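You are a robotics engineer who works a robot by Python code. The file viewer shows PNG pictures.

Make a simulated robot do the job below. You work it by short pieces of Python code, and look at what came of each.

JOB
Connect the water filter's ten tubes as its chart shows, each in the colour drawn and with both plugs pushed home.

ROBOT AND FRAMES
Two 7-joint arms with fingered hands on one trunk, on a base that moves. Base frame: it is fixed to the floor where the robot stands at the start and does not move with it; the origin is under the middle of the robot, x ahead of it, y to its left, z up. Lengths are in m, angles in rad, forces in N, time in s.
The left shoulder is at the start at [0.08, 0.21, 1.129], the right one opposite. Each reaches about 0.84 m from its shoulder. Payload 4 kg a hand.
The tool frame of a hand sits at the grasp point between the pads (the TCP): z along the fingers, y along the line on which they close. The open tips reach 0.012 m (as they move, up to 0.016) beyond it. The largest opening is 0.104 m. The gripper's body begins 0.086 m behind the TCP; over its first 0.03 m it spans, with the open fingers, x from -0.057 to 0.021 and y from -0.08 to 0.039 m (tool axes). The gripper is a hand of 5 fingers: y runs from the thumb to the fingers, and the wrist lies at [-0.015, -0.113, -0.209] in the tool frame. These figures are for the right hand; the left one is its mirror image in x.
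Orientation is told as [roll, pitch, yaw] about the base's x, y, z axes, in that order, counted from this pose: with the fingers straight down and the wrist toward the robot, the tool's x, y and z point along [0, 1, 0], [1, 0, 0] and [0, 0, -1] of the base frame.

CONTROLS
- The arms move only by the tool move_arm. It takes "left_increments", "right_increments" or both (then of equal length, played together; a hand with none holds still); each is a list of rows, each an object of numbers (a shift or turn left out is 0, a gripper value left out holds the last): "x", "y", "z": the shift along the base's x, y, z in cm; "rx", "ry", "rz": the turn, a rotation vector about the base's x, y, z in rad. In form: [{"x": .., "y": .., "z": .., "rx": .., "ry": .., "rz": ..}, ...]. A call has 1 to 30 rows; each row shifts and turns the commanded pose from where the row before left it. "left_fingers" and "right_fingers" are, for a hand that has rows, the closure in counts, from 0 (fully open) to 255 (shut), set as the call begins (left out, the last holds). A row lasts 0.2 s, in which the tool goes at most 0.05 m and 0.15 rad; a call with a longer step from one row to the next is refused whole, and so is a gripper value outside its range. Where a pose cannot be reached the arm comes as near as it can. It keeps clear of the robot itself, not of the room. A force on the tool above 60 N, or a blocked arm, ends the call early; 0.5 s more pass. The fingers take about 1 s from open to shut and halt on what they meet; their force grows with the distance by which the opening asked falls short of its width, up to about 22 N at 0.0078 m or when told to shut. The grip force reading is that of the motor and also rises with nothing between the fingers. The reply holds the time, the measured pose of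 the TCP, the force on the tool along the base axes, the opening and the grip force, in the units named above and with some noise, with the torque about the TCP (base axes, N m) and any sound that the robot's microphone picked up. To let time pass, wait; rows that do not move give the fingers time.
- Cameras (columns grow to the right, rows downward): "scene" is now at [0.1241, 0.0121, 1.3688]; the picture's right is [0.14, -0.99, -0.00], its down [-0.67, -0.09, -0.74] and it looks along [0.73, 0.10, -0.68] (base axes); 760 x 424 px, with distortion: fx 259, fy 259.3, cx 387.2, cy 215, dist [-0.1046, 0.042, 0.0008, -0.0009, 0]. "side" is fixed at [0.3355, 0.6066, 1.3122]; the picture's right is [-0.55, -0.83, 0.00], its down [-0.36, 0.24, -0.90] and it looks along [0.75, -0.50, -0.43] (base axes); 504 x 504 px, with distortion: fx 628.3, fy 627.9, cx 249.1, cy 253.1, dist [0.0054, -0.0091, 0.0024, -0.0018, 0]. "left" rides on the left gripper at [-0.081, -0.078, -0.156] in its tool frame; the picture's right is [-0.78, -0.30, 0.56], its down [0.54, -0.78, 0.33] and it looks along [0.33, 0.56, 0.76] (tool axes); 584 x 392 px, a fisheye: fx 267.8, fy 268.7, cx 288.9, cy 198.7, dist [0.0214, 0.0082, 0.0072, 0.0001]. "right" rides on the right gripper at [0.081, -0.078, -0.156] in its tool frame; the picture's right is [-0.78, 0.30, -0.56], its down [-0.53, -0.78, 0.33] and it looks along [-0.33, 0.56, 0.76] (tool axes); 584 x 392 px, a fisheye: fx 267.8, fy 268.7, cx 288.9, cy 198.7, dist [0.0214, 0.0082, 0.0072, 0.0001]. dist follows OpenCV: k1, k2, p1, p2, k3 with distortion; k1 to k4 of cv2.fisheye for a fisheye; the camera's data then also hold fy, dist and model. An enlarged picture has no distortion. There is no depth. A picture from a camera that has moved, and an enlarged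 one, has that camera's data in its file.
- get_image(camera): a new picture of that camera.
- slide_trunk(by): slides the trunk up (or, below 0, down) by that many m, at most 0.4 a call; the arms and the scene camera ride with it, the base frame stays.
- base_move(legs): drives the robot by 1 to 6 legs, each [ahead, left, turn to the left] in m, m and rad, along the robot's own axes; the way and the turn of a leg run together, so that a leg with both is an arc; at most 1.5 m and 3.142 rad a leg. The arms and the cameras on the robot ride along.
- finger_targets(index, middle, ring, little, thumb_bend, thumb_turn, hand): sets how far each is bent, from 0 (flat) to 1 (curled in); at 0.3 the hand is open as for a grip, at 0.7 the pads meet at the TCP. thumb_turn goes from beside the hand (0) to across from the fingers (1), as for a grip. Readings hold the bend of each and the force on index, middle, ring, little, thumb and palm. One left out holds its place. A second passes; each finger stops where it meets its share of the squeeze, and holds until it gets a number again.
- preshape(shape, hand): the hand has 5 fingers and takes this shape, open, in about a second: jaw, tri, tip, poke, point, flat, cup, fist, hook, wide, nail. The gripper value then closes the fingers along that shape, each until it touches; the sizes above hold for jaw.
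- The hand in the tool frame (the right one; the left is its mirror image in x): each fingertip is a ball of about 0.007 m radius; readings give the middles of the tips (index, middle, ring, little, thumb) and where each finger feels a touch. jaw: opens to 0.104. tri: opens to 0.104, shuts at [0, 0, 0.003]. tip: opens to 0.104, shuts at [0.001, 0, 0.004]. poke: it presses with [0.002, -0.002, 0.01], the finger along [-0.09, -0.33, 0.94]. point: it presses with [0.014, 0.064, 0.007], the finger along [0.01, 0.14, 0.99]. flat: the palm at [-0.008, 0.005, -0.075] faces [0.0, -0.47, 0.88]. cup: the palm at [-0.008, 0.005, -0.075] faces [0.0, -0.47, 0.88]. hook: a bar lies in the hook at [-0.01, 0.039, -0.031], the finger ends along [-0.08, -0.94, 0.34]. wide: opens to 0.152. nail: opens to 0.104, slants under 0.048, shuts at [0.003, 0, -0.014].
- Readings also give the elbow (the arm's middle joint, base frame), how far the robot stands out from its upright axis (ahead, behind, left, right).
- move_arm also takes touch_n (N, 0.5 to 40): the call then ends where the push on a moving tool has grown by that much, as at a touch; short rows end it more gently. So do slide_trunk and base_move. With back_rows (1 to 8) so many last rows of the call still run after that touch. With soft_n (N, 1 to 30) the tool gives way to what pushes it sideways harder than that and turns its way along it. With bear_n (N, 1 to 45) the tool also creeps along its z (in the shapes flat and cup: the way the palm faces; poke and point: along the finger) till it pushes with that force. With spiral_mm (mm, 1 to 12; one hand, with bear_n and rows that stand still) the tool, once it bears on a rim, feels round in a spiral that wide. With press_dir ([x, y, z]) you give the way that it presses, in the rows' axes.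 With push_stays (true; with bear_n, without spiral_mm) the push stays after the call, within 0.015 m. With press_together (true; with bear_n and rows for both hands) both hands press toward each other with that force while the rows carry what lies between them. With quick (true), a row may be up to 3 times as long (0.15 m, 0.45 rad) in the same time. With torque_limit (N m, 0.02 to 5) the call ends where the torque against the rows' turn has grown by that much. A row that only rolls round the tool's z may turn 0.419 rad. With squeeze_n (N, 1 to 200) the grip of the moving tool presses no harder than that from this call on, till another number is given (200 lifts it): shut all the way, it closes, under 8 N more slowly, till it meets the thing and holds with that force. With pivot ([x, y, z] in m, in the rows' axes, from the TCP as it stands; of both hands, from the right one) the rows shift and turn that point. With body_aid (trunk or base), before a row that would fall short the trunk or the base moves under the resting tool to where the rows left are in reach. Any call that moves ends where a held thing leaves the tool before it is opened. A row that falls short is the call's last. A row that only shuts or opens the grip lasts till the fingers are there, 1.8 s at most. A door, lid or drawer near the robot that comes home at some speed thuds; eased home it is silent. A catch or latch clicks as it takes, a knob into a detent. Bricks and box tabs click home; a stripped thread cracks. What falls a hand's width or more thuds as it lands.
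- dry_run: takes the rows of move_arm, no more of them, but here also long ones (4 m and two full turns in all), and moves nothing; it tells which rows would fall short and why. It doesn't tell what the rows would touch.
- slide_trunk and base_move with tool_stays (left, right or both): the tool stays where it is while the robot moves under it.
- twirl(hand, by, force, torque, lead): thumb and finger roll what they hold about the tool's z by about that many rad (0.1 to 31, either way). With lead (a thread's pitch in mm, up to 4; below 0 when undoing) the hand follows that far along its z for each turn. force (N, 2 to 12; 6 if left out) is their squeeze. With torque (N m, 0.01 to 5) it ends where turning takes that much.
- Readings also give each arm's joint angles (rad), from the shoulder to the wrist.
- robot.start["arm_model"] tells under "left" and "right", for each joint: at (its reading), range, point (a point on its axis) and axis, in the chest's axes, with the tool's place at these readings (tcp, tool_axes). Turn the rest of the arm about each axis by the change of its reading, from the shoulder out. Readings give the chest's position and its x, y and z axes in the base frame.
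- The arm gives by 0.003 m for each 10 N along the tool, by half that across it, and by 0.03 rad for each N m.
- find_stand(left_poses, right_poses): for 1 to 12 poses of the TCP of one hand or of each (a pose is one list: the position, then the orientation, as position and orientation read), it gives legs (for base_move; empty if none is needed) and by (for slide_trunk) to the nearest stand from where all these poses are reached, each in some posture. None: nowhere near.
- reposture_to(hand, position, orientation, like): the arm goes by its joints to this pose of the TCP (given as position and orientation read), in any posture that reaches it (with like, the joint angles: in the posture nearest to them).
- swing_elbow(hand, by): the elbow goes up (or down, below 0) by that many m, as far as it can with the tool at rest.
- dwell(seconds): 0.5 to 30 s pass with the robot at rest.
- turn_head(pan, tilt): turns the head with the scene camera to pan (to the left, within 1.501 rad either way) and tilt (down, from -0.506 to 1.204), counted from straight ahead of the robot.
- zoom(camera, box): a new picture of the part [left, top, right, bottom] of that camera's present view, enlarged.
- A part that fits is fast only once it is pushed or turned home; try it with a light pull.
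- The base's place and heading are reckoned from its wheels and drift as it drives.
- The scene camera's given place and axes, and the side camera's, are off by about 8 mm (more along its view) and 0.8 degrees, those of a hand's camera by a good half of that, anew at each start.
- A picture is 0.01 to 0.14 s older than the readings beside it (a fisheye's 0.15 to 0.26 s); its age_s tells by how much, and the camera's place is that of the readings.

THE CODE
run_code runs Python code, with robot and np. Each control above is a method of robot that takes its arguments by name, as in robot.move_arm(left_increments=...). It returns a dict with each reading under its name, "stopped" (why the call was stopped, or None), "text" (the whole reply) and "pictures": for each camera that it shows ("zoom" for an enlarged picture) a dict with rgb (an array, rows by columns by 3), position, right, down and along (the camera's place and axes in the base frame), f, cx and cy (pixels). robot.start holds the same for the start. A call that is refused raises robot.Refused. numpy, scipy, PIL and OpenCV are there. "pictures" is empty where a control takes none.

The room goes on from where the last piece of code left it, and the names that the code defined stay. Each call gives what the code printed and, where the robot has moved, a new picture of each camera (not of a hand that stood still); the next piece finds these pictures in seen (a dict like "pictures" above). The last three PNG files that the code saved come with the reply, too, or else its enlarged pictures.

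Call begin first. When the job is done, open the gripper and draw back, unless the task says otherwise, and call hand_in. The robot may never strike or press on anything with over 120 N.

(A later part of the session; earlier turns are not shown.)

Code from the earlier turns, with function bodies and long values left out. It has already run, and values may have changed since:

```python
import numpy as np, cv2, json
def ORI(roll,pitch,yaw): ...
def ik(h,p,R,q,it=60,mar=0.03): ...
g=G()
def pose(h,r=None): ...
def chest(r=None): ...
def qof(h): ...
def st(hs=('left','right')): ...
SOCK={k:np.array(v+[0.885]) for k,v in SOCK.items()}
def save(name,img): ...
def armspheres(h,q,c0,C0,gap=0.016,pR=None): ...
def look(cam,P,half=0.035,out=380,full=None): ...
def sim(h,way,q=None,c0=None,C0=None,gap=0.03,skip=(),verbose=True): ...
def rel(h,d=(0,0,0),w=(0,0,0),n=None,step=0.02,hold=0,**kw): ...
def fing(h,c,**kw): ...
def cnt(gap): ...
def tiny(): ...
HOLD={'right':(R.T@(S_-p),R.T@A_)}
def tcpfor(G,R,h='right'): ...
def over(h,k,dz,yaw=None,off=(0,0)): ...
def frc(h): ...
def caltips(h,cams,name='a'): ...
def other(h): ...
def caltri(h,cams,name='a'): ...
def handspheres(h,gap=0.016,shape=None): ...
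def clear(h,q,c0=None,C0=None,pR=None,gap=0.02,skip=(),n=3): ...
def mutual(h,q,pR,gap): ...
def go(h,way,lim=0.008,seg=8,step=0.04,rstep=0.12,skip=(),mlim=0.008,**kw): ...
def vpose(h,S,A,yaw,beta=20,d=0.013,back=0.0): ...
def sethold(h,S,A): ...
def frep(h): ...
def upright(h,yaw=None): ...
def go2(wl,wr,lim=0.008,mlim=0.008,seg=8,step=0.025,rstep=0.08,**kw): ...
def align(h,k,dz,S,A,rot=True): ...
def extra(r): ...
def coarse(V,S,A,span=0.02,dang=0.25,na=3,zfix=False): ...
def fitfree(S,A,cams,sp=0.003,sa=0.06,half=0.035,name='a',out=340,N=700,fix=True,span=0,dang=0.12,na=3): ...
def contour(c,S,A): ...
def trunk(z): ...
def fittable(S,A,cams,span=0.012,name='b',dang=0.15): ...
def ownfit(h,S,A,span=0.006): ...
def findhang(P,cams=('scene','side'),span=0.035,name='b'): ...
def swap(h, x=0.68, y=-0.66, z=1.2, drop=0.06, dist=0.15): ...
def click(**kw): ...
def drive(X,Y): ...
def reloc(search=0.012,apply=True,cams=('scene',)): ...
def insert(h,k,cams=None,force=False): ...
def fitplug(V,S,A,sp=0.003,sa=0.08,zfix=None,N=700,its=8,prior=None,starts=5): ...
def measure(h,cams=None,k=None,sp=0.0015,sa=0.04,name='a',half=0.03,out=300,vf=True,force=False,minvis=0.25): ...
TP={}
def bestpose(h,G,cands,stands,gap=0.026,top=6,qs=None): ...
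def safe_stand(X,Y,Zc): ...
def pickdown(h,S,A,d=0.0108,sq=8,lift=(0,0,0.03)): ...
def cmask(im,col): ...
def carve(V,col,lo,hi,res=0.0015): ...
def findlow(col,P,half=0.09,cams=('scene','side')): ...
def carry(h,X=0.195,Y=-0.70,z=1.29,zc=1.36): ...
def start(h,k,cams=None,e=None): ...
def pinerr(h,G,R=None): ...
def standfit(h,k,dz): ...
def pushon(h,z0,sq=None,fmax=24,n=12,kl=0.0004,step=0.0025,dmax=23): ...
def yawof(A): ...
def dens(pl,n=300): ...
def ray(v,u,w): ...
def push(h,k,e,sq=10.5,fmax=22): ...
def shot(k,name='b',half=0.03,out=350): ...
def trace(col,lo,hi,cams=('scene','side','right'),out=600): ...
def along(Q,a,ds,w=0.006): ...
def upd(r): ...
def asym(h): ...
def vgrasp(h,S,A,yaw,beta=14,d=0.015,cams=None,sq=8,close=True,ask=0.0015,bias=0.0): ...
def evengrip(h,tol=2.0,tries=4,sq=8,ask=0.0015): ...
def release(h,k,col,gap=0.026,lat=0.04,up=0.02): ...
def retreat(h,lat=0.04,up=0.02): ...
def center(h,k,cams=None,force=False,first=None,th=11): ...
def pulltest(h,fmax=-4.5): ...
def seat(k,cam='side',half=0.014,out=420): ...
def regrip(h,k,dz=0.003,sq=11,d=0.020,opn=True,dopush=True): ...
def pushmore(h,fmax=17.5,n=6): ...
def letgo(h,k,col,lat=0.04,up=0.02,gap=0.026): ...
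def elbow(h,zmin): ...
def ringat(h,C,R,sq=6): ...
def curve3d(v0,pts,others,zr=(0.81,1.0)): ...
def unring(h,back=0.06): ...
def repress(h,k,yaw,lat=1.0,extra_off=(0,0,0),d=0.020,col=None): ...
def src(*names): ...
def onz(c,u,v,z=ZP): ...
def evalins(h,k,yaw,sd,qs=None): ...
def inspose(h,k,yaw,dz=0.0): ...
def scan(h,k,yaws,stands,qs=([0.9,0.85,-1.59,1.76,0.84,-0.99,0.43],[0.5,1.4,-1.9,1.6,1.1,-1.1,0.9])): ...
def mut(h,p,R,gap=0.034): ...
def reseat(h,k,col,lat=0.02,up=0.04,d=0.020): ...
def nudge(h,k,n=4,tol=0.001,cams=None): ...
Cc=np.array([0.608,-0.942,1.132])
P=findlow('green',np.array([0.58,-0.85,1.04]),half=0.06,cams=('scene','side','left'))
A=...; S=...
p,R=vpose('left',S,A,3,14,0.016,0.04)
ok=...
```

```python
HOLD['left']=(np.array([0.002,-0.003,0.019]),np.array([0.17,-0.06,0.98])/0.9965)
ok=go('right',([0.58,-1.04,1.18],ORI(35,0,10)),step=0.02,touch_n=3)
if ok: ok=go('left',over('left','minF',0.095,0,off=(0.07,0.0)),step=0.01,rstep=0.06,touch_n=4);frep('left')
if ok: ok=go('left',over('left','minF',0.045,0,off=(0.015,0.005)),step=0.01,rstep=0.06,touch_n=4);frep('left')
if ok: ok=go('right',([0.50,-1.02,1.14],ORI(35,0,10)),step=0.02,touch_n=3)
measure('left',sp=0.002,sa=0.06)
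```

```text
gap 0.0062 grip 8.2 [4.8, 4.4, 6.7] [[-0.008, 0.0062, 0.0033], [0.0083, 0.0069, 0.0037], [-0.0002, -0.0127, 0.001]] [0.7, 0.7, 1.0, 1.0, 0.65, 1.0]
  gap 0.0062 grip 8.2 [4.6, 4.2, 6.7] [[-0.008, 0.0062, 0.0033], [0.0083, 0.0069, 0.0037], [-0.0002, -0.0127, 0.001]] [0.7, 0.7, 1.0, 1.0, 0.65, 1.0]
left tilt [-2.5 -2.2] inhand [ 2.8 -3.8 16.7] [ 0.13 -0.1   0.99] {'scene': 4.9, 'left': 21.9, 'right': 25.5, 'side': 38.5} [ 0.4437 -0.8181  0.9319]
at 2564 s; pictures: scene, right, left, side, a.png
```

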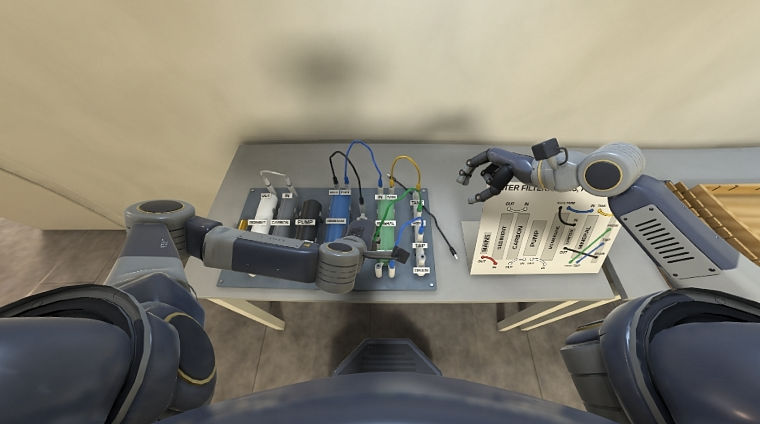

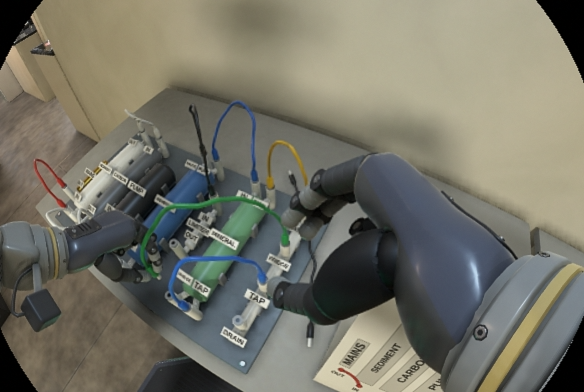

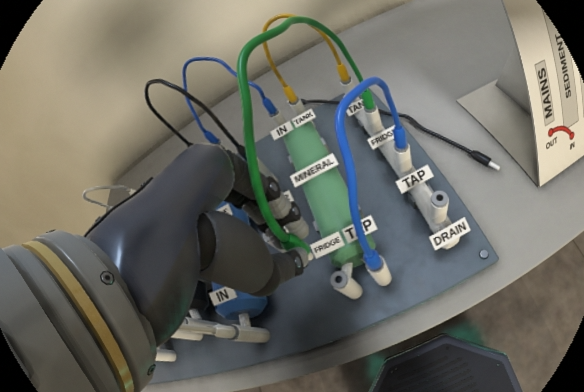

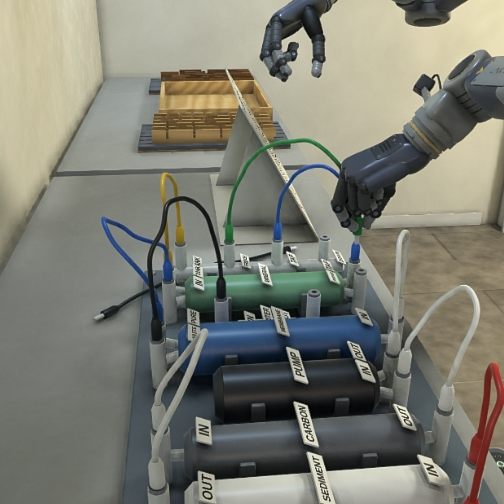

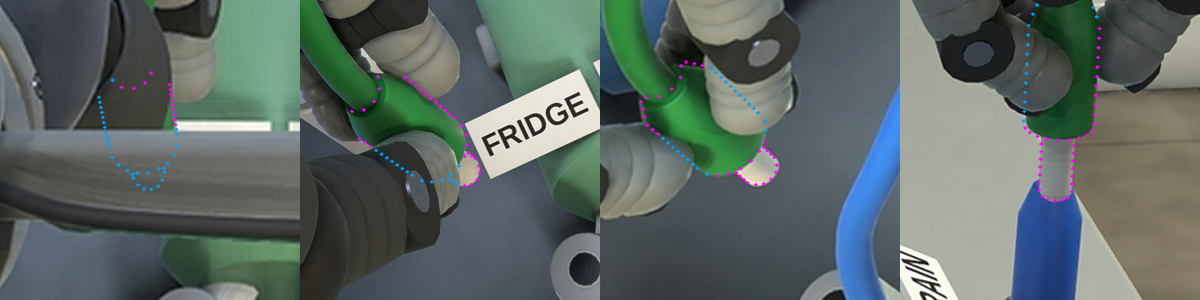

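```python
sim('left',[over('left','minF',0.009,-3),over('left','minF',-0.025,-3)],skip=('minF',))
cams=['left','right','side']
ok=go('left',[over('left','minF',0.025,-3),over('left','minF',0.009,-3)],step=0.008,lim=0.002,touch_n=3)
e=center('left','minF',cams) if ok else None
if ok and e is None: e=nudge('left','minF',cams=cams)
print(e)
ok=False
if e is not None:
    ok=push('left','minF',e);print(ok)
    if ok: pushmore('left',fmax=16.5,n=3)
shot('minF')
```

```text
l [ 0.433 -0.826  0.927] ok [ 0.56  1.02 -2.23  2.   -0.   -1.36  1.92] elb [ 0.36 -0.49  1.18] [('tips-plug', 0.025), ('hand-plug', 0.042), ('tips-cart', 0.043)]
l [ 0.433 -0.826  0.893] ok [ 0.56  0.97 -2.29  1.9  -0.07 -1.3   1.97] elb [ 0.36 -0.49  1.17] [('tips-cart', 0.009), ('tips-plug', 0.022), ('tips-sock', 0.022)]
left tilt [-0.4  0.3] inhand [ 2.8 -3.  17.1] [ 0.14 -0.11  0.98] {'left': 25.2, 'right': 19.0, 'side': 34.7} ('tip-hole mm', array([-0.6,  0.2,  7.5]))  le[ 1.1 -0.6] ri[-0.1  0.7] si[0.1 0.4]
left tilt [ 0.2 -0.7] inhand [ 4.1 -2.6 16. ] [ 0.12 -0.1   0.99] {'left': 24.7, 'right': 17.0, 'side': 31.5} ('tip-hole mm', array([-0.3, -0.3,  4.2]))  le[ 0.8 -0.6] ri[-0.2  0.8] si[0.2 0.5]
[-0.0003 -0.0003  0.0042]
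  in 4.7 [0.5 0.2 4.7]
  gap 0.0042 grip 10.9 [5.7, 6.2, 9.8] [[-0.0093, 0.006, 0.0043], [0.0083, 0.0069, 0.0047], [0.0011, -0.0125, 0.0023]] [0.7, 0.7, 1.0, 1.0, 0.66, 1.0]
  >> heard: snap
  push 7.8:3.0(1,0) 8.7:5.6(-0,0) 10.1:9.4(-0,1) 11.7:11.6(-0,1) 15.7:10.4(0,0) 17.0:10.5(-0,-1) SNAP [-0.2 -0.5 10.5]
  gap 0.0041 grip 10.2 [6.9, 7.0, 11.0] [[-0.0093, 0.006, 0.0043], [0.0083, 0.0069, 0.0047], [-0.0016, -0.0127, 0.0016]] [0.7, 0.7, 1.0, 1.0, 0.66, 1.0]
True
  more -0.9:13.2 -2.8:13.3 -4.1:14.7
  gap 0.0045 grip 10.5 [7.2, 8.4, 12.1] [[-0.0093, 0.006, 0.0043], [0.0083, 0.0069, 0.0047], [-0.0016, -0.0127, 0.0016]] [0.7, 0.7, 1.0, 1.0, 0.66, 1.0]
at 2578 s; pictures: scene, left, side, a.png, b.png
```

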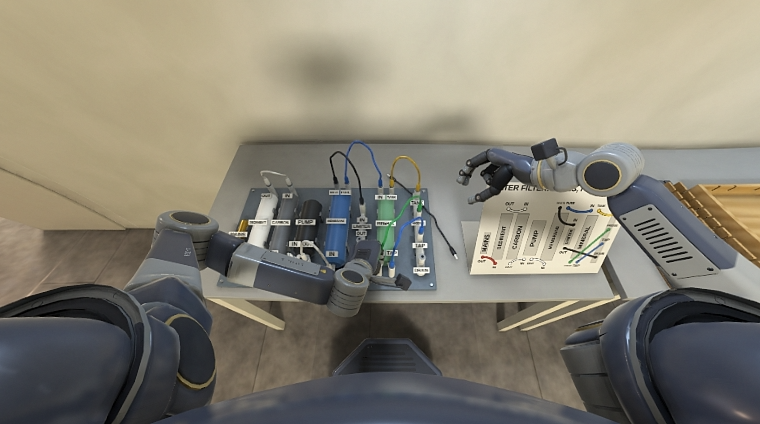

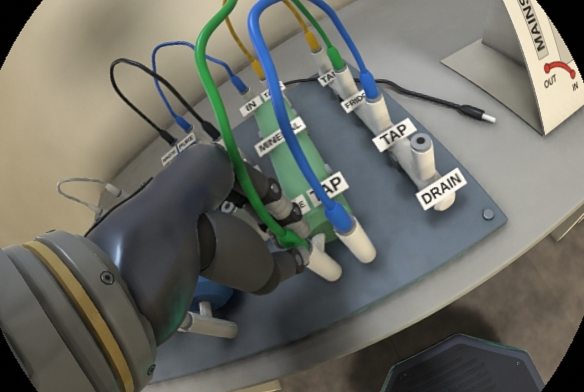

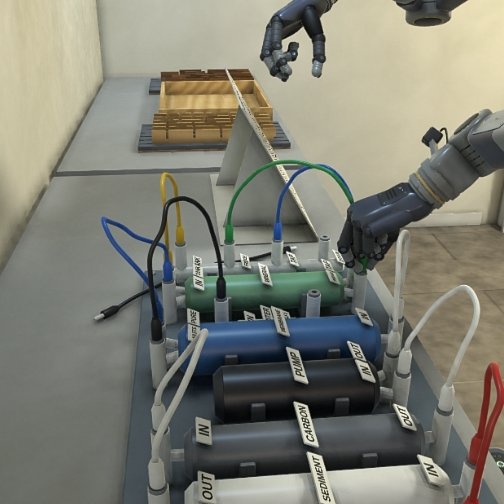

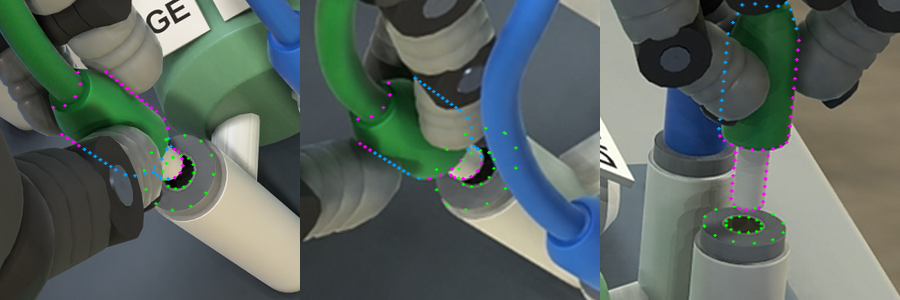

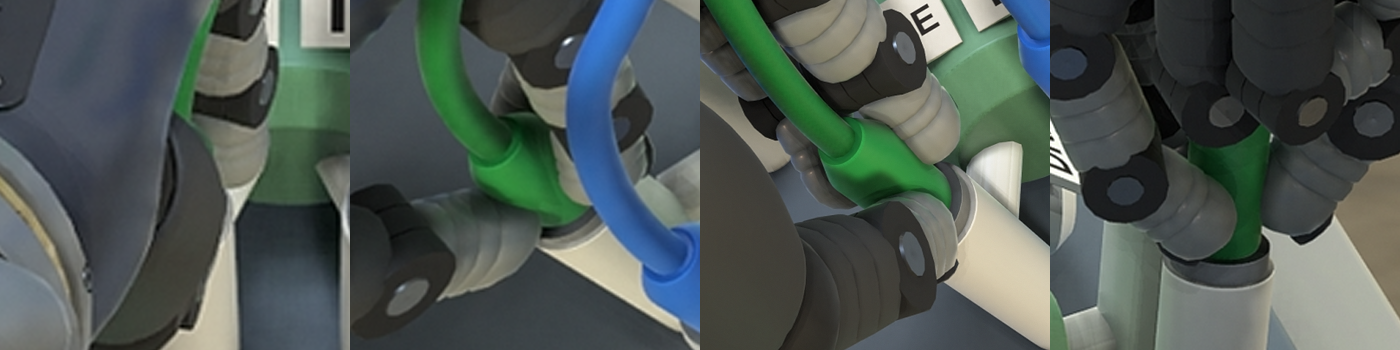

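```python
ok=reseat('left','minF','green',lat=0.03,up=0.04);print(ok)
if ok: ok=go('left',[(pose('left')[0]+[0.0,0.02,0.08],None),([0.50,-0.74,1.19],ORI(-5,0,-15))],step=0.02,touch_n=4)
print(ok)
save('b',np.hstack([seat(k,c,out=300) for k,c in (('minF','side'),('minF','scene'),('FRIDGE','side'),('FRIDGE','scene'),('minT','scene'))]))
```

```text
G-pinch in tool mm [-1.  -0.2 -7.6]
  G-pinch in tool mm [ 0.6 -0.7  0.4]
  gap 0.0042 grip 12.4 [6.2, 4.7, 9.6] [[-0.0104, 0.0064, 0.0042], [0.0095, 0.0072, 0.0028], [-0.0008, -0.0102, 0.0022]] [0.69, 0.7, 1.0, 1.0, 0.67, 1.0]
   [1.3 0.5 0.9]
  more 7.7:9.3 7.3:11.7 6.0:15.3 4.4:17.0
  gap 0.0049 grip 12.1 [9.3, 9.8, 14.3] [[-0.0105, 0.0078, 0.0046], [0.0095, 0.0072, 0.0028], [-0.0007, -0.0094, 0.0012]] [0.68, 0.7, 1.0, 1.0, 0.67, 1.0]
True
True
at 2607 s; pictures: scene, left, side, a.png, c.png, b.png
```

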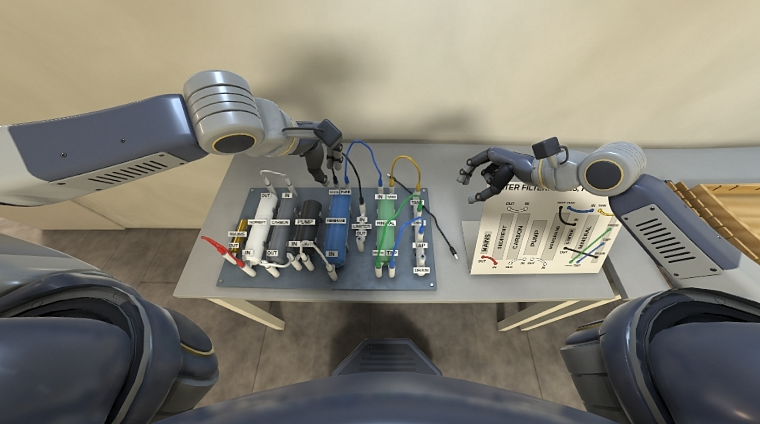

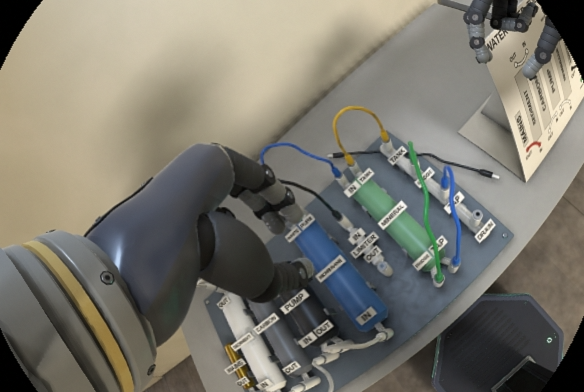

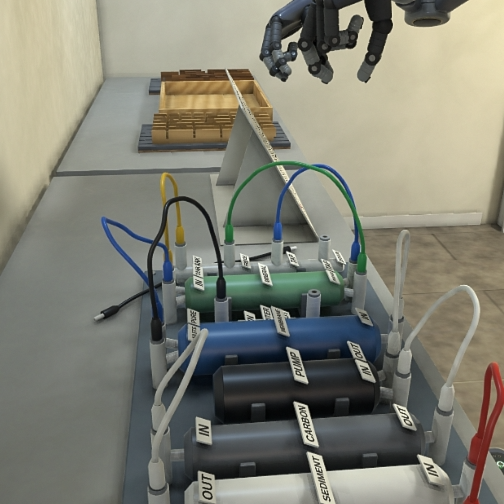

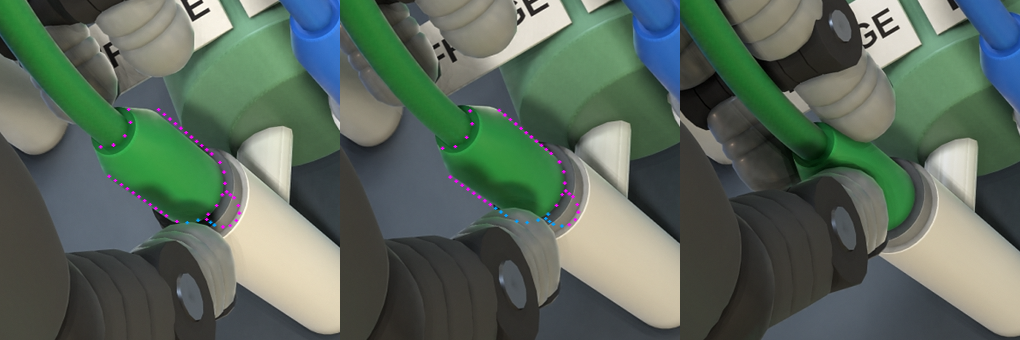

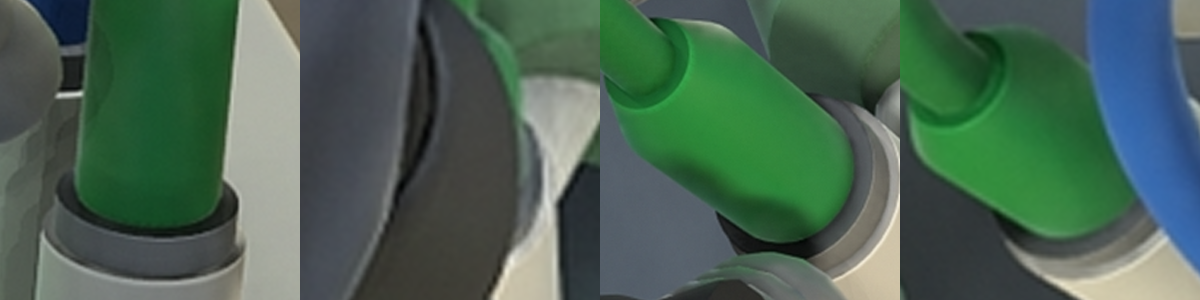

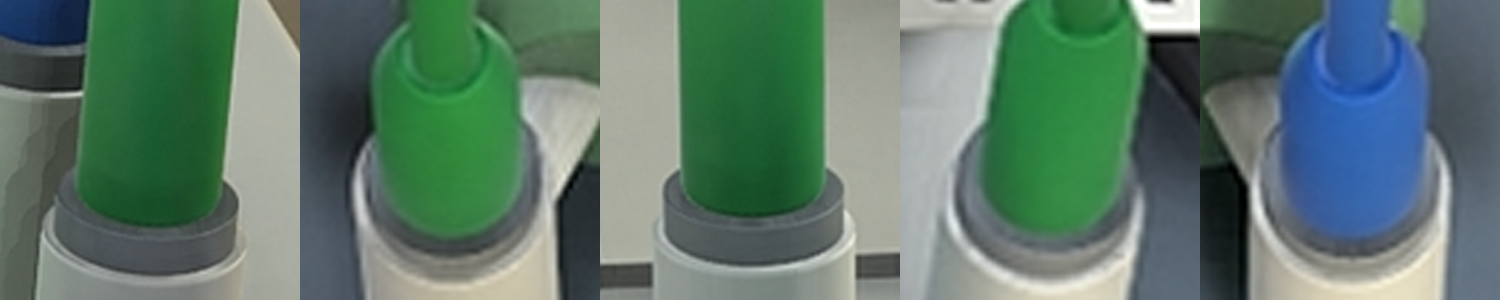

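```python
Pm=np.array([0.50,-1.055,0.81]);V=[look(c,Pm,0.05,420) for c in ('scene','right','left')];save('a',np.hstack([v['rgb'] for v in V]))
S,A=fittable([0.495,-1.058],[-0.9,-0.42],['scene','right','left'],span=0.025,dang=0.3);TP['k2']=(S,A)
print(np.degrees(np.arctan2(A[0],-A[1])),[ (k,v['range']) if isinstance(v,dict) and 'range' in v else k for k,v in robot.start['arm_model']['left'].items()] if isinstance(robot.start['arm_model']['left'],dict) else '')
print(robot.start['arm_model']['left'])
```

```text
table plug [ 0.4964 -1.0646  0.8084] moved [ 1.4 -6.6 -0.6] [-0.924 -0.381  0.02 ] [45.6, 47.6, 50.1]
-67.58409500165865 ['at', 'range', 'point', 'axis', 'slides', 'tcp', 'tool_axes']
{'at': [-0.50702, 1.05645, 0.58975, 1.85441, -0.56706, -2.01411, -0.45187], 'range': [[-1.8675, 1.8675], [-1.15192, 2.16421], [-2.56563, 2.56563], [0.03491, 2.56563], [-2.86234, 2.86234], [-2.00713, 2.00713], [-3.00197, 3.00197]], 'point': [[0.0765, 0.2106, 0.0702], [0.0767, 0.2105, 0.0002], [0.1453, 0.1725, -0.0438], [0.293, 0.0779, -0.1612], [0.312, 0.1223, -0.0758], [0.391, 0.2028, 0.0941], [0.4333, 0.2028, 0.0384]], 'axis': [[-0.0029, 0.0005, 1.0], [-0.4856, -0.8742, -0.001], [-0.7625, 0.4229, 0.4896], [-0.1657, -0.8592, 0.4841], [-0.3871, -0.3948, -0.8332], [0.3474, -0.8995, 0.2648], [-0.6055, 0.0004, 0.7959]], 'slides': [False, False, False, False, False, False, False], 'tcp': [0.5054, 0.1877, -0.1145], 'tool_axes': [[0.0, 1.0, -0.0005], [1.0, 0.0, 0.0046], [0.0046, -0.0005, -1.0]]}
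at 2607 s; pictures: a.png, b.png
```

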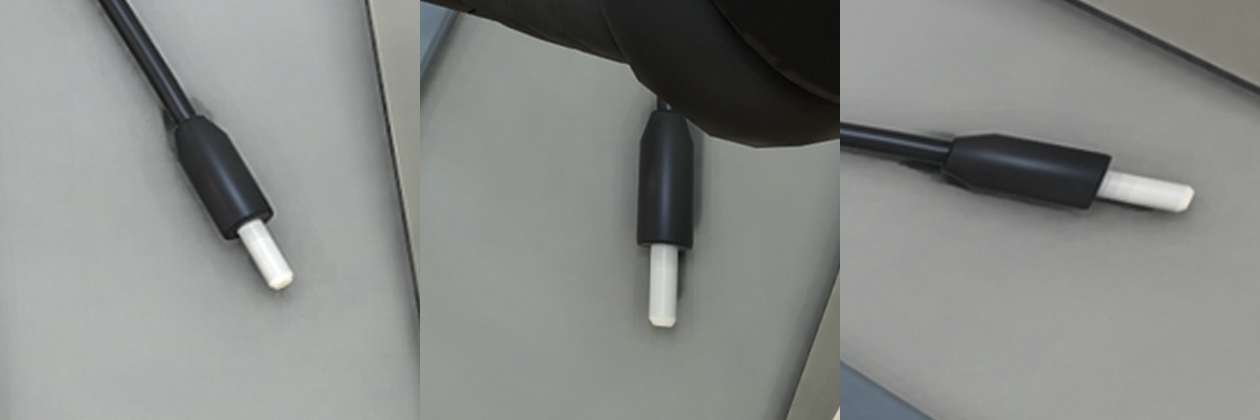

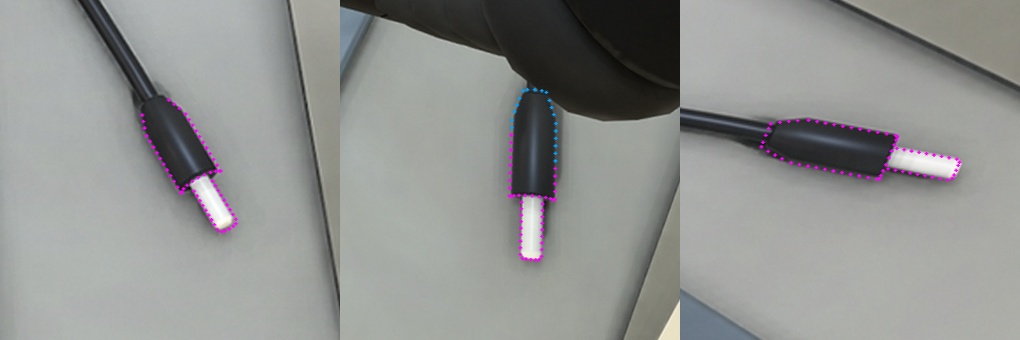

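```python
def arch(a,b,top,lean=(0,0),n=25):
    a=SOCK[a]+[0,0,0.026];b=SOCK[b]+[0,0,0.026];t=np.linspace(0,np.pi,n);hh=np.sin(t)**0.8
    return a+(b-a)*((1-np.cos(t))/2)[:,None]+hh[:,None]*np.array([lean[0],lean[1],top-a[2]])
LOOPS={'bT':arch('minT','TAP',1.035),'g':arch('minF','FRIDGE',1.045),'y':arch('minK','TANK',1.025,(0.02,0)),'bP':arch('memP','minI',0.99,(0.09,0)),'k':arch('memW','limI',1.05),'w':arch('pumO','memI',1.02)}
def loopcl(h,q,c0,C0,pR,gap=0.028):
    Sp=np.vstack(armspheres(h,q,c0,C0,gap,pR))
    return sorted([(round(float((np.linalg.norm(Sp[:,None,:3]-L[None],axis=2)-Sp[:,None,3]).min()-0.003),3),k) for k,L in LOOPS.items()])[:1]
G=S-A*0.010
QS=[[0.9,0.85,-1.59,1.76,0.84,-0.99,0.43],[0.3,1.2,-1.9,1.3,0.6,-0.8,1.2],[0.5,1.2,-1.7,1.4,1.6,-0.6,-0.4],[0.3,0.9,-1.6,1.5,-0.3,-1.3,2.2]]
def tryp(h,G,o,stands,gap=0.026,show=True):
    R=ORI(*o);p=tcpfor(G,R,h);res=[]
    for sd in stands:
        sd=np.array(sd)
        for q0 in QS:
            q,ok=ik(h,p-sd,R,q0,mar=0.08)
            if ok:
                cl=[c for c in clear(h,q,sd,np.eye(3),(p,R),gap,n=14) if c[2] not in('table','plate')][:2];lc=loopcl(h,q,sd,np.eye(3),(p,R),gap)
                res.append((min(cl[0][0],lc[0][0]+0.02),cl,lc,sd,q.round(1)))
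    res.sort(key=lambda x:(-x[0],-x[2][0][0]))
    if show: print(h[0],o,res[0][1:] if res else 'none')
    return res
for o in ((0,0,-67),(0,0,-55),(0,-8,-67),(0,-8,-55),(0,0,-40),(0,0,-25),(0,0,0)):
    tryp('left',G,o,[[0.0,-1.1,1.25],[0.0,-1.18,1.25],[0.08,-1.18,1.28]])
    tryp('right',G,o,[[0.0,-0.7,1.25],[0.0,-0.85,1.25],[0.1,-0.7,1.28]])
```

```text
l (0, 0, -67) ([(0.014, 'hand', 'chart'), (0.031, 'hand', 'plug')], [(-0.014, 'bT')], array([ 0.  , -1.18,  1.25]), array([ 0.5,  1.5, -2.5,  1.3, -0.1,  0.3,  1.6]))
r (0, 0, -67) ([(-0.01, 'hand', 'chart'), (0.035, 'hand', 'plug')], [(-0.007, 'bT')], array([ 0.  , -0.7 ,  1.25]), array([ 0.9,  0.6, -1.2,  1.4, -0.1, -1.5,  1.4]))
l (0, 0, -55) ([(0.015, 'hand', 'chart'), (0.038, 'hand', 'plug')], [(0.007, 'bT')], array([ 0.  , -1.18,  1.25]), array([ 0.5,  1.5, -2.5,  1.4, -0.1,  0.1,  1.8]))
r (0, 0, -55) ([(-0.012, 'hand', 'chart'), (0.035, 'hand', 'plug')], [(-0.022, 'bT')], array([ 0.  , -0.7 ,  1.25]), array([ 1.1,  0.6, -1.4,  1.4, -0. , -1.4,  1.3]))
l (0, -8, -67) ([(0.02, 'hand', 'chart'), (0.02, 'hand', 'plug')], [(-0.021, 'bT')], array([ 0.  , -1.18,  1.25]), array([ 0.9,  1. , -1.7,  1.3,  1.7, -0.7, -1.1]))
r (0, -8, -67) ([(-0.006, 'hand', 'chart'), (0.024, 'hand', 'plug')], [(-0.01, 'bT')], array([ 0.  , -0.7 ,  1.25]), array([ 0.9,  0.5, -1.3,  1.4, -0.3, -1.5,  1.5]))
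l (0, -8, -55) ([(0.021, 'hand', 'chart'), (0.028, 'hand', 'cart')], [(-0.003, 'bT')], array([ 0.  , -1.18,  1.25]), array([ 0.7,  1.4, -2.3,  1.4, -0.2,  0.1,  1.6]))
r (0, -8, -55) ([(-0.008, 'hand', 'chart'), (0.03, 'hand', 'plug')], [(-0.001, 'bT')], array([ 0.  , -0.7 ,  1.25]), array([ 1.1,  0.5, -1.4,  1.5, -0.3, -1.3,  1.3]))
l (0, 0, -40) ([(0.018, 'hand', 'chart'), (0.046, 'hand', 'cart')], [(0.03, 'bT')], array([ 0.  , -1.18,  1.25]), array([ 0.5,  1.5, -2.5,  1.5,  0.5, -0.2,  1.3]))
r (0, 0, -40) ([(-0.016, 'hand', 'chart'), (0.046, 'hand', 'plug')], [(0.006, 'bT')], array([ 0.  , -0.7 ,  1.25]), array([ 1.2,  0.7, -1.5,  1.5,  0.1, -1.2,  1.1]))
l (0, 0, -25) ([(0.02, 'hand', 'chart'), (0.05, 'hand', 'cart')], [(0.054, 'bT')], array([ 0.  , -1.18,  1.25]), array([ 0.6,  1.4, -2.3,  1.5,  0.5, -0.5,  1.3]))
r (0, 0, -25) ([(-0.014, 'hand', 'chart'), (0.05, 'tips', 'chart')], [(0.035, 'bT')], array([ 0.  , -0.7 ,  1.25]), array([ 1.3,  0.7, -1.6,  1.5,  0.3, -1. ,  0.8]))
l (0, 0, 0) ([(0.021, 'hand', 'chart'), (0.037, 'hand', 'cart')], [(0.053, 'bT')], array([ 0.  , -1.1 ,  1.25]), array([ 0.5,  0.7, -1.5,  1.5,  0.1, -1.2,  1.1]))
r (0, 0, 0) ([(-0.016, 'hand', 'chart'), (0.04, 'tips', 'chart')], [(0.079, 'bT')], array([ 0.  , -0.7 ,  1.25]), array([ 1.4,  0.9, -1.7,  1.4,  0.7, -0.8,  0.2]))
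at 2607 s; pictures: none, as the robot has not moved
```

```python
ok=go2(([0.50,-0.76,1.21],ORI(-5,0,-15)),([0.52,-1.14,1.29],ORI(25,0,15)))
print(ok,safe_stand(0.02,-1.16,1.33),safe_stand(0.02,-1.16,1.26))
if ok and safe_stand(0.02,-1.16,1.33):
    drive(0.02,-1.16)
    if safe_stand(0.02,-1.16,1.26): trunk(1.26)
    reloc(0.02)
S,A=fittable(*TP['k2'],['scene','left'],span=0.008,dang=0.1);G=S-A*0.010
for o in ((0,-2,-52),(0,-2,-44)):
    R=ORI(*o);T=tcpfor(G,R,'left')
    q=sim('left',[(T+[-0.05,0.02,0.22],R),(T+[-0.02,0.015,0.08],R),(T+[0,0.0,0.02],R),(T,R)],gap=0.03)
    print(loopcl('left',q,*chest(),(T,R)))
```

```text
True True True
robot [ 0.0132 -1.1582  0.    ] 0.12
reloc: too few 1
table plug [ 0.4971 -1.0636  0.8096] moved [0.7 1.  0.6] [-0.925 -0.377  0.037] [60.9, 56.5]
l [ 0.458 -1.041  1.032] ok [ 1.01  1.43 -1.57  1.96  1.42 -0.95  0.03] elb [ 0.23 -0.68  1.22] [('tips-chart', 0.076), ('hand-chart', 0.078), ('hand-fin', 0.099)]
l [ 0.488 -1.046  0.892] ok [ 0.95  1.16 -1.83  1.69  1.2  -0.7  -0.11] elb [ 0.24 -0.71  1.15] [('hand-chart', 0.019), ('tips-chart', 0.023), ('hand-cart', 0.052)]
l [ 0.508 -1.061  0.832] ok [ 0.84  1.05 -1.87  1.48  1.18 -0.59 -0.19] elb [ 0.26 -0.74  1.12] [('hand-chart', 0.015), ('tips-chart', 0.023), ('hand-table', 0.034)]
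l [ 0.508 -1.061  0.812] ok [ 0.83  1.02 -1.89  1.43  1.18 -0.56 -0.22] elb [ 0.26 -0.74  1.11] [('hand-table', 0.014), ('hand-chart', 0.017), ('hand-plate', 0.032)]
[(-0.008, 'bT')]
l [ 0.459 -1.041  1.032] ok [ 1.01  1.46 -1.59  2.01  1.28 -0.94  0.29] elb [ 0.24 -0.68  1.23] [('tips-chart', 0.077), ('hand-chart', 0.08), ('tips-fin', 0.101)]
l [ 0.489 -1.046  0.892] ok [ 0.94  1.18 -1.87  1.74  0.99 -0.69  0.2 ] elb [ 0.24 -0.71  1.15] [('hand-chart', 0.022), ('tips-chart', 0.025), ('hand-cart', 0.055)]
l [ 0.509 -1.061  0.832] ok [ 0.84  1.07 -1.91  1.53  0.94 -0.58  0.17] elb [ 0.26 -0.74  1.12] [('hand-chart', 0.017), ('tips-chart', 0.026), ('hand-table', 0.034)]
l [ 0.509 -1.061  0.812] ok [ 0.83  1.03 -1.93  1.48  0.93 -0.54  0.15] elb [ 0.26 -0.74  1.11] [('hand-table', 0.014), ('hand-chart', 0.018), ('hand-plate', 0.034)]
[(0.004, 'bT')]
at 2613 s; pictures: scene, right, left, side, b.png
```

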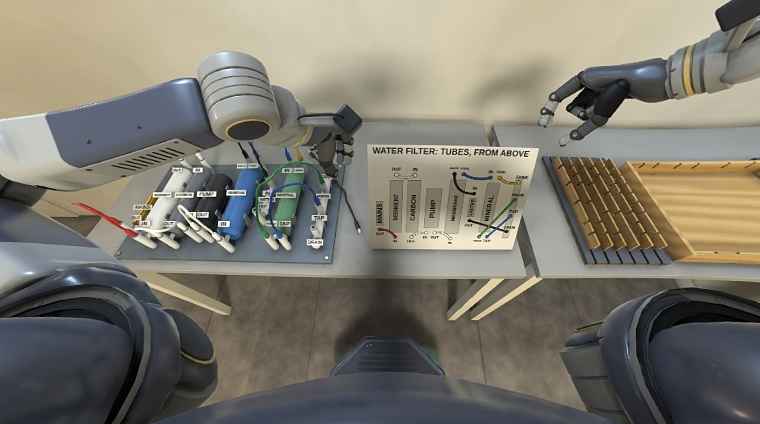

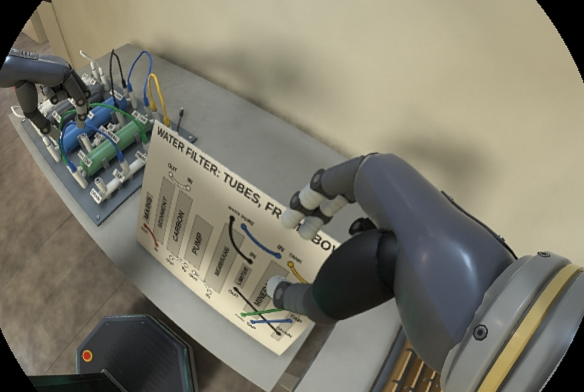

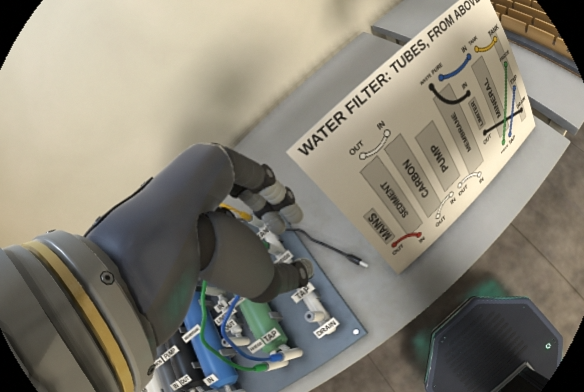

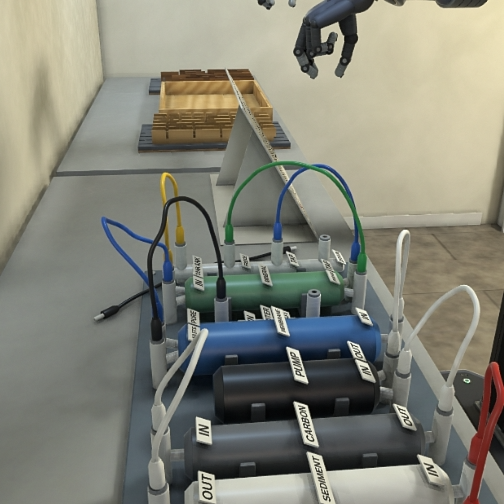

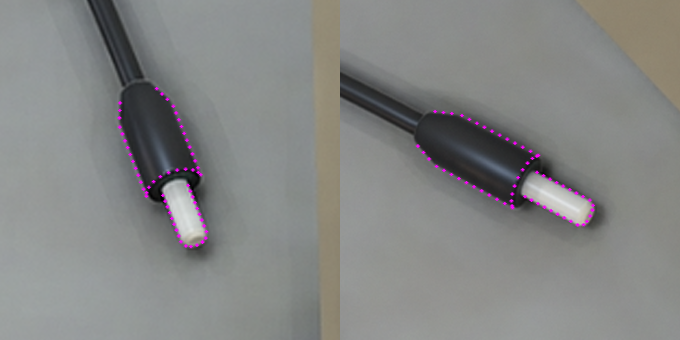

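```python
R=ORI(0,-2,-50);T=tcpfor(G,R,'left');fing('left',cnt(0.028))
ok=go('left',[(T+[-0.06,0.0,0.33],R)],step=0.03)
ok=ok and go('left',[(T+[-0.03,0.008,0.16],R),(T+[-0.015,0.01,0.07],R),(T+[0,0.0,0.02],R)],step=0.015,lim=0.002,touch_n=2.5)
print(ok,frc('left'),clear('left',qof('left'),n=4));st('left')
if ok:
    S2,A2=ownfit('left',S,A);save('a',g.ims[0]);e=pinerr('left',S2-A2*0.010)
save('b',np.hstack([look(c,T+[0,-0.02,0.06],0.11,450)['rgb'] for c in ('scene','right')]))
```

```text
True [-0.1863  1.3473 -0.2   ] [(0.014, 'hand', 'chart'), (0.036, 'hand', 'table'), (0.04, 'tips', 'chart'), (0.046, 'hand', 'plate')]
L [ 0.5075 -1.0607  0.8322] [  0.1  -2.  -49.9] F [-0.2  1.3 -0.2] gap 0.0261 grip 0.1 q [ 0.87  1.03 -1.83  1.54  1.09 -0.65 -0.11] elb [ 0.25 -0.73  1.1 ]
own fit moved [-1.2  1.1  0. ] [50.4]
  G-pinch in tool mm [-0.7 -1.6 20.3]
at 2629 s; pictures: scene, left, side, a.png, b.png
```

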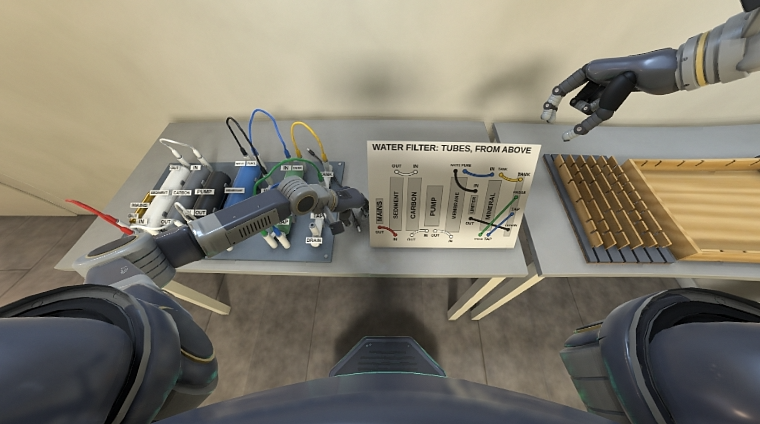

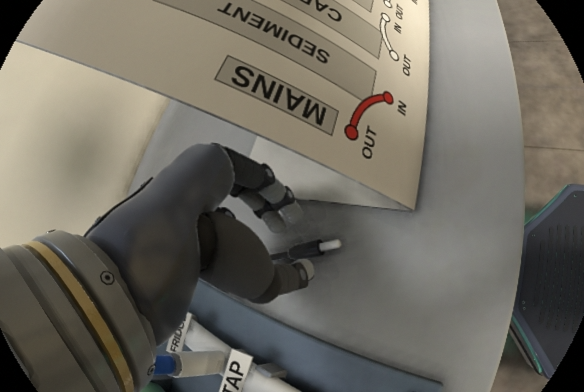

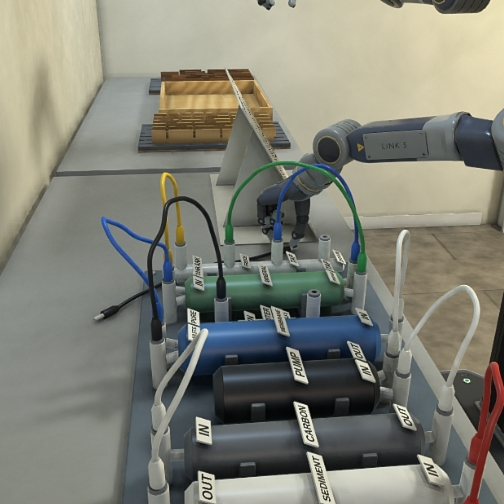

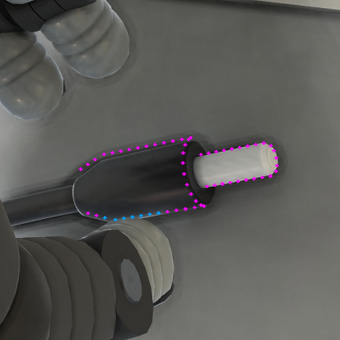

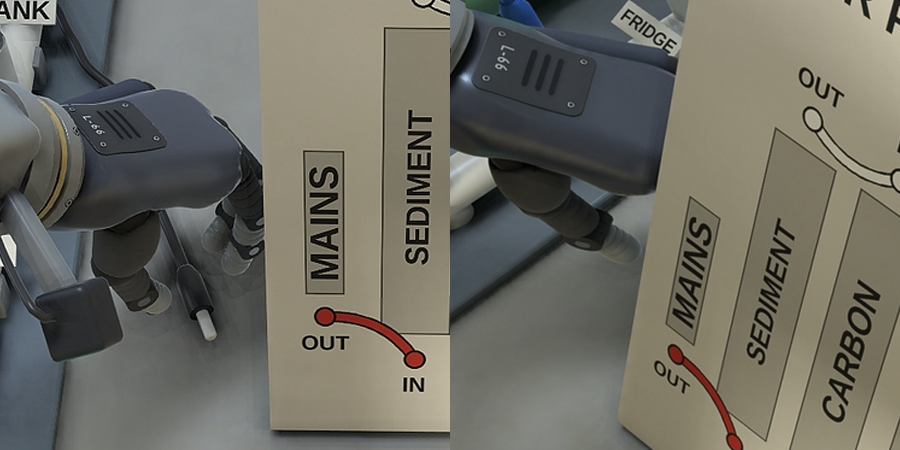

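```python
ok=pickdown('left',S2,A2,d=0.0095,lift=(-0.004,0.006,0.03));print(ok,clear('left',qof('left'),n=3))
```

```text
own fit moved [ 0. -0.  0.] [50.0]
  G-pinch in tool mm [-1.2 -1.8 20.3]
STOP stopped in row 6 (left hand): the force on the tool changed by as much as was asked; the commanded pose now lies on the row's line, as far along as the tool got
  touch [ 0.5075 -1.0599  0.8127] [0.0, 0.0, 0.1, 0.1, 0.0, 0.0]
  pinch z 0.8117
  gap 0.0071 grip 7.9 [2.2, 1.9, 4.1] [[-0.0084, 0.0072, 0.0036], [0.0094, 0.0113, 0.0041], [-0.0002, -0.0155, 0.0031]] [0.68, 0.67, 0.95, 0.97, 0.66, 1.0]
  gap 0.007 grip 7.8 [3.9, 3.7, 7.5] [[-0.0098, 0.0089, 0.0038], [0.008, 0.0111, 0.0039], [0.0006, -0.0133, 0.0025]] [0.68, 0.67, 1.0, 1.0, 0.66, 1.0]
True [(0.018, 'hand', 'chart'), (0.035, 'tips', 'chart'), (0.047, 'hand', 'table')]
at 2635 s; pictures: scene, left, side, a.png
```

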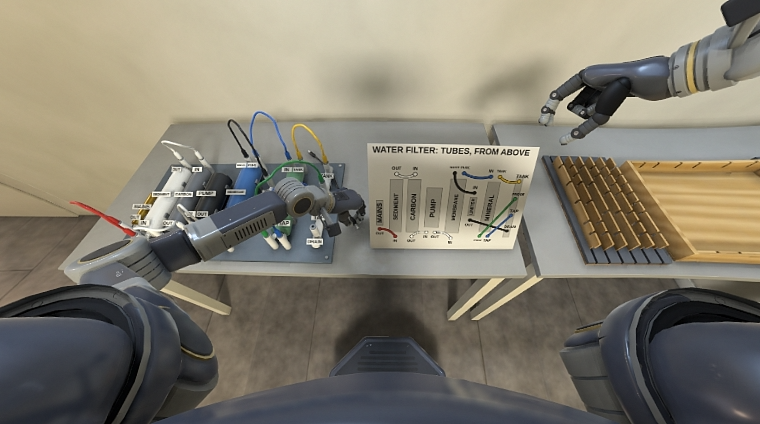

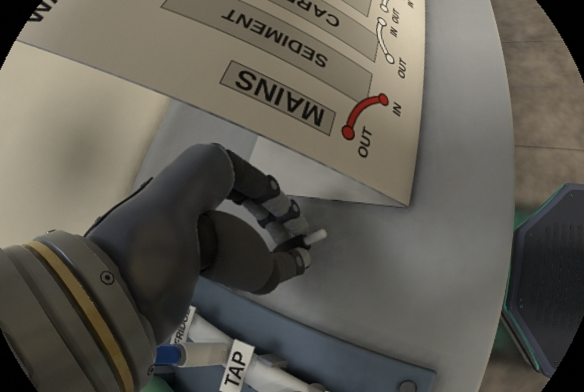

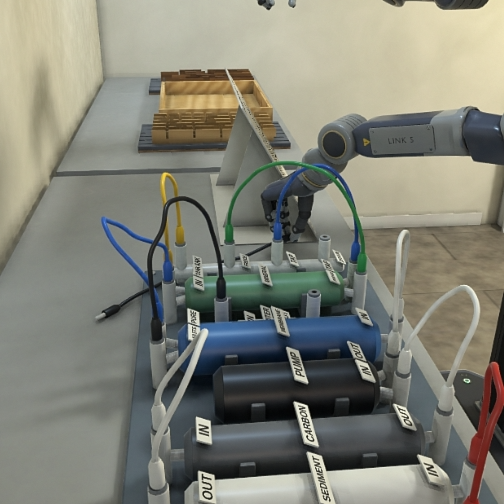

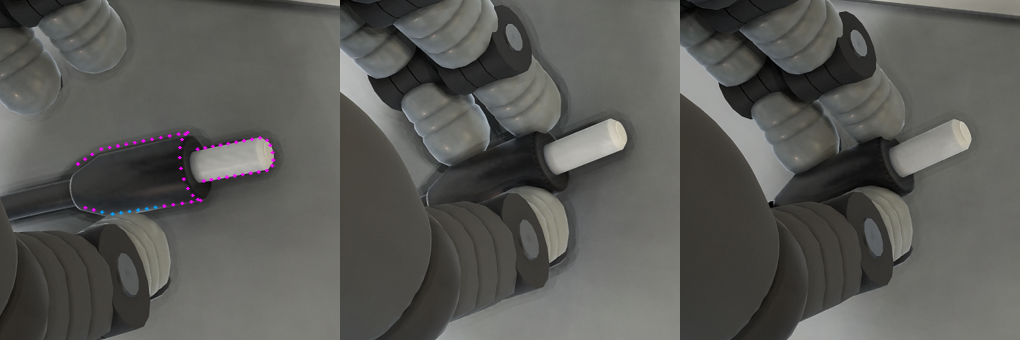

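```python
ok=go('left',[([0.498,-1.048,0.92],ORI(0,-2,-50)),([0.50,-1.04,1.03],ORI(-8,0,-50))],step=0.015,touch_n=2.5,lim=0.004);frep('left')
if ok:
    trunk(1.33)
    ok=go('left',[([0.60,-1.045,1.16],ORI(-35,0,-45))],step=0.015,touch_n=2.5);frep('left')
print(ok,frc('left'))
save('b',np.hstack([look(c,[0.72,-0.96,0.86],0.12,450)['rgb'] for c in ('scene','side','right')]))
```

```text
gap 0.0065 grip 8.2 [4.8, 3.7, 8.0] [[-0.0078, 0.0089, 0.0042], [0.008, 0.0112, 0.0039], [-0.0007, -0.0122, 0.0027]] [0.68, 0.67, 1.0, 1.0, 0.66, 1.0]
  gap 0.0052 grip 8.0 [4.5, 3.4, 7.1] [[-0.009, 0.0089, 0.0054], [0.0083, 0.0114, 0.0052], [-0.0007, -0.0122, 0.0027]] [0.68, 0.66, 1.0, 1.0, 0.66, 1.0]
True [-0.0782  0.4048 -0.1   ]
at 2653 s; pictures: scene, right, left, side, b.png
```

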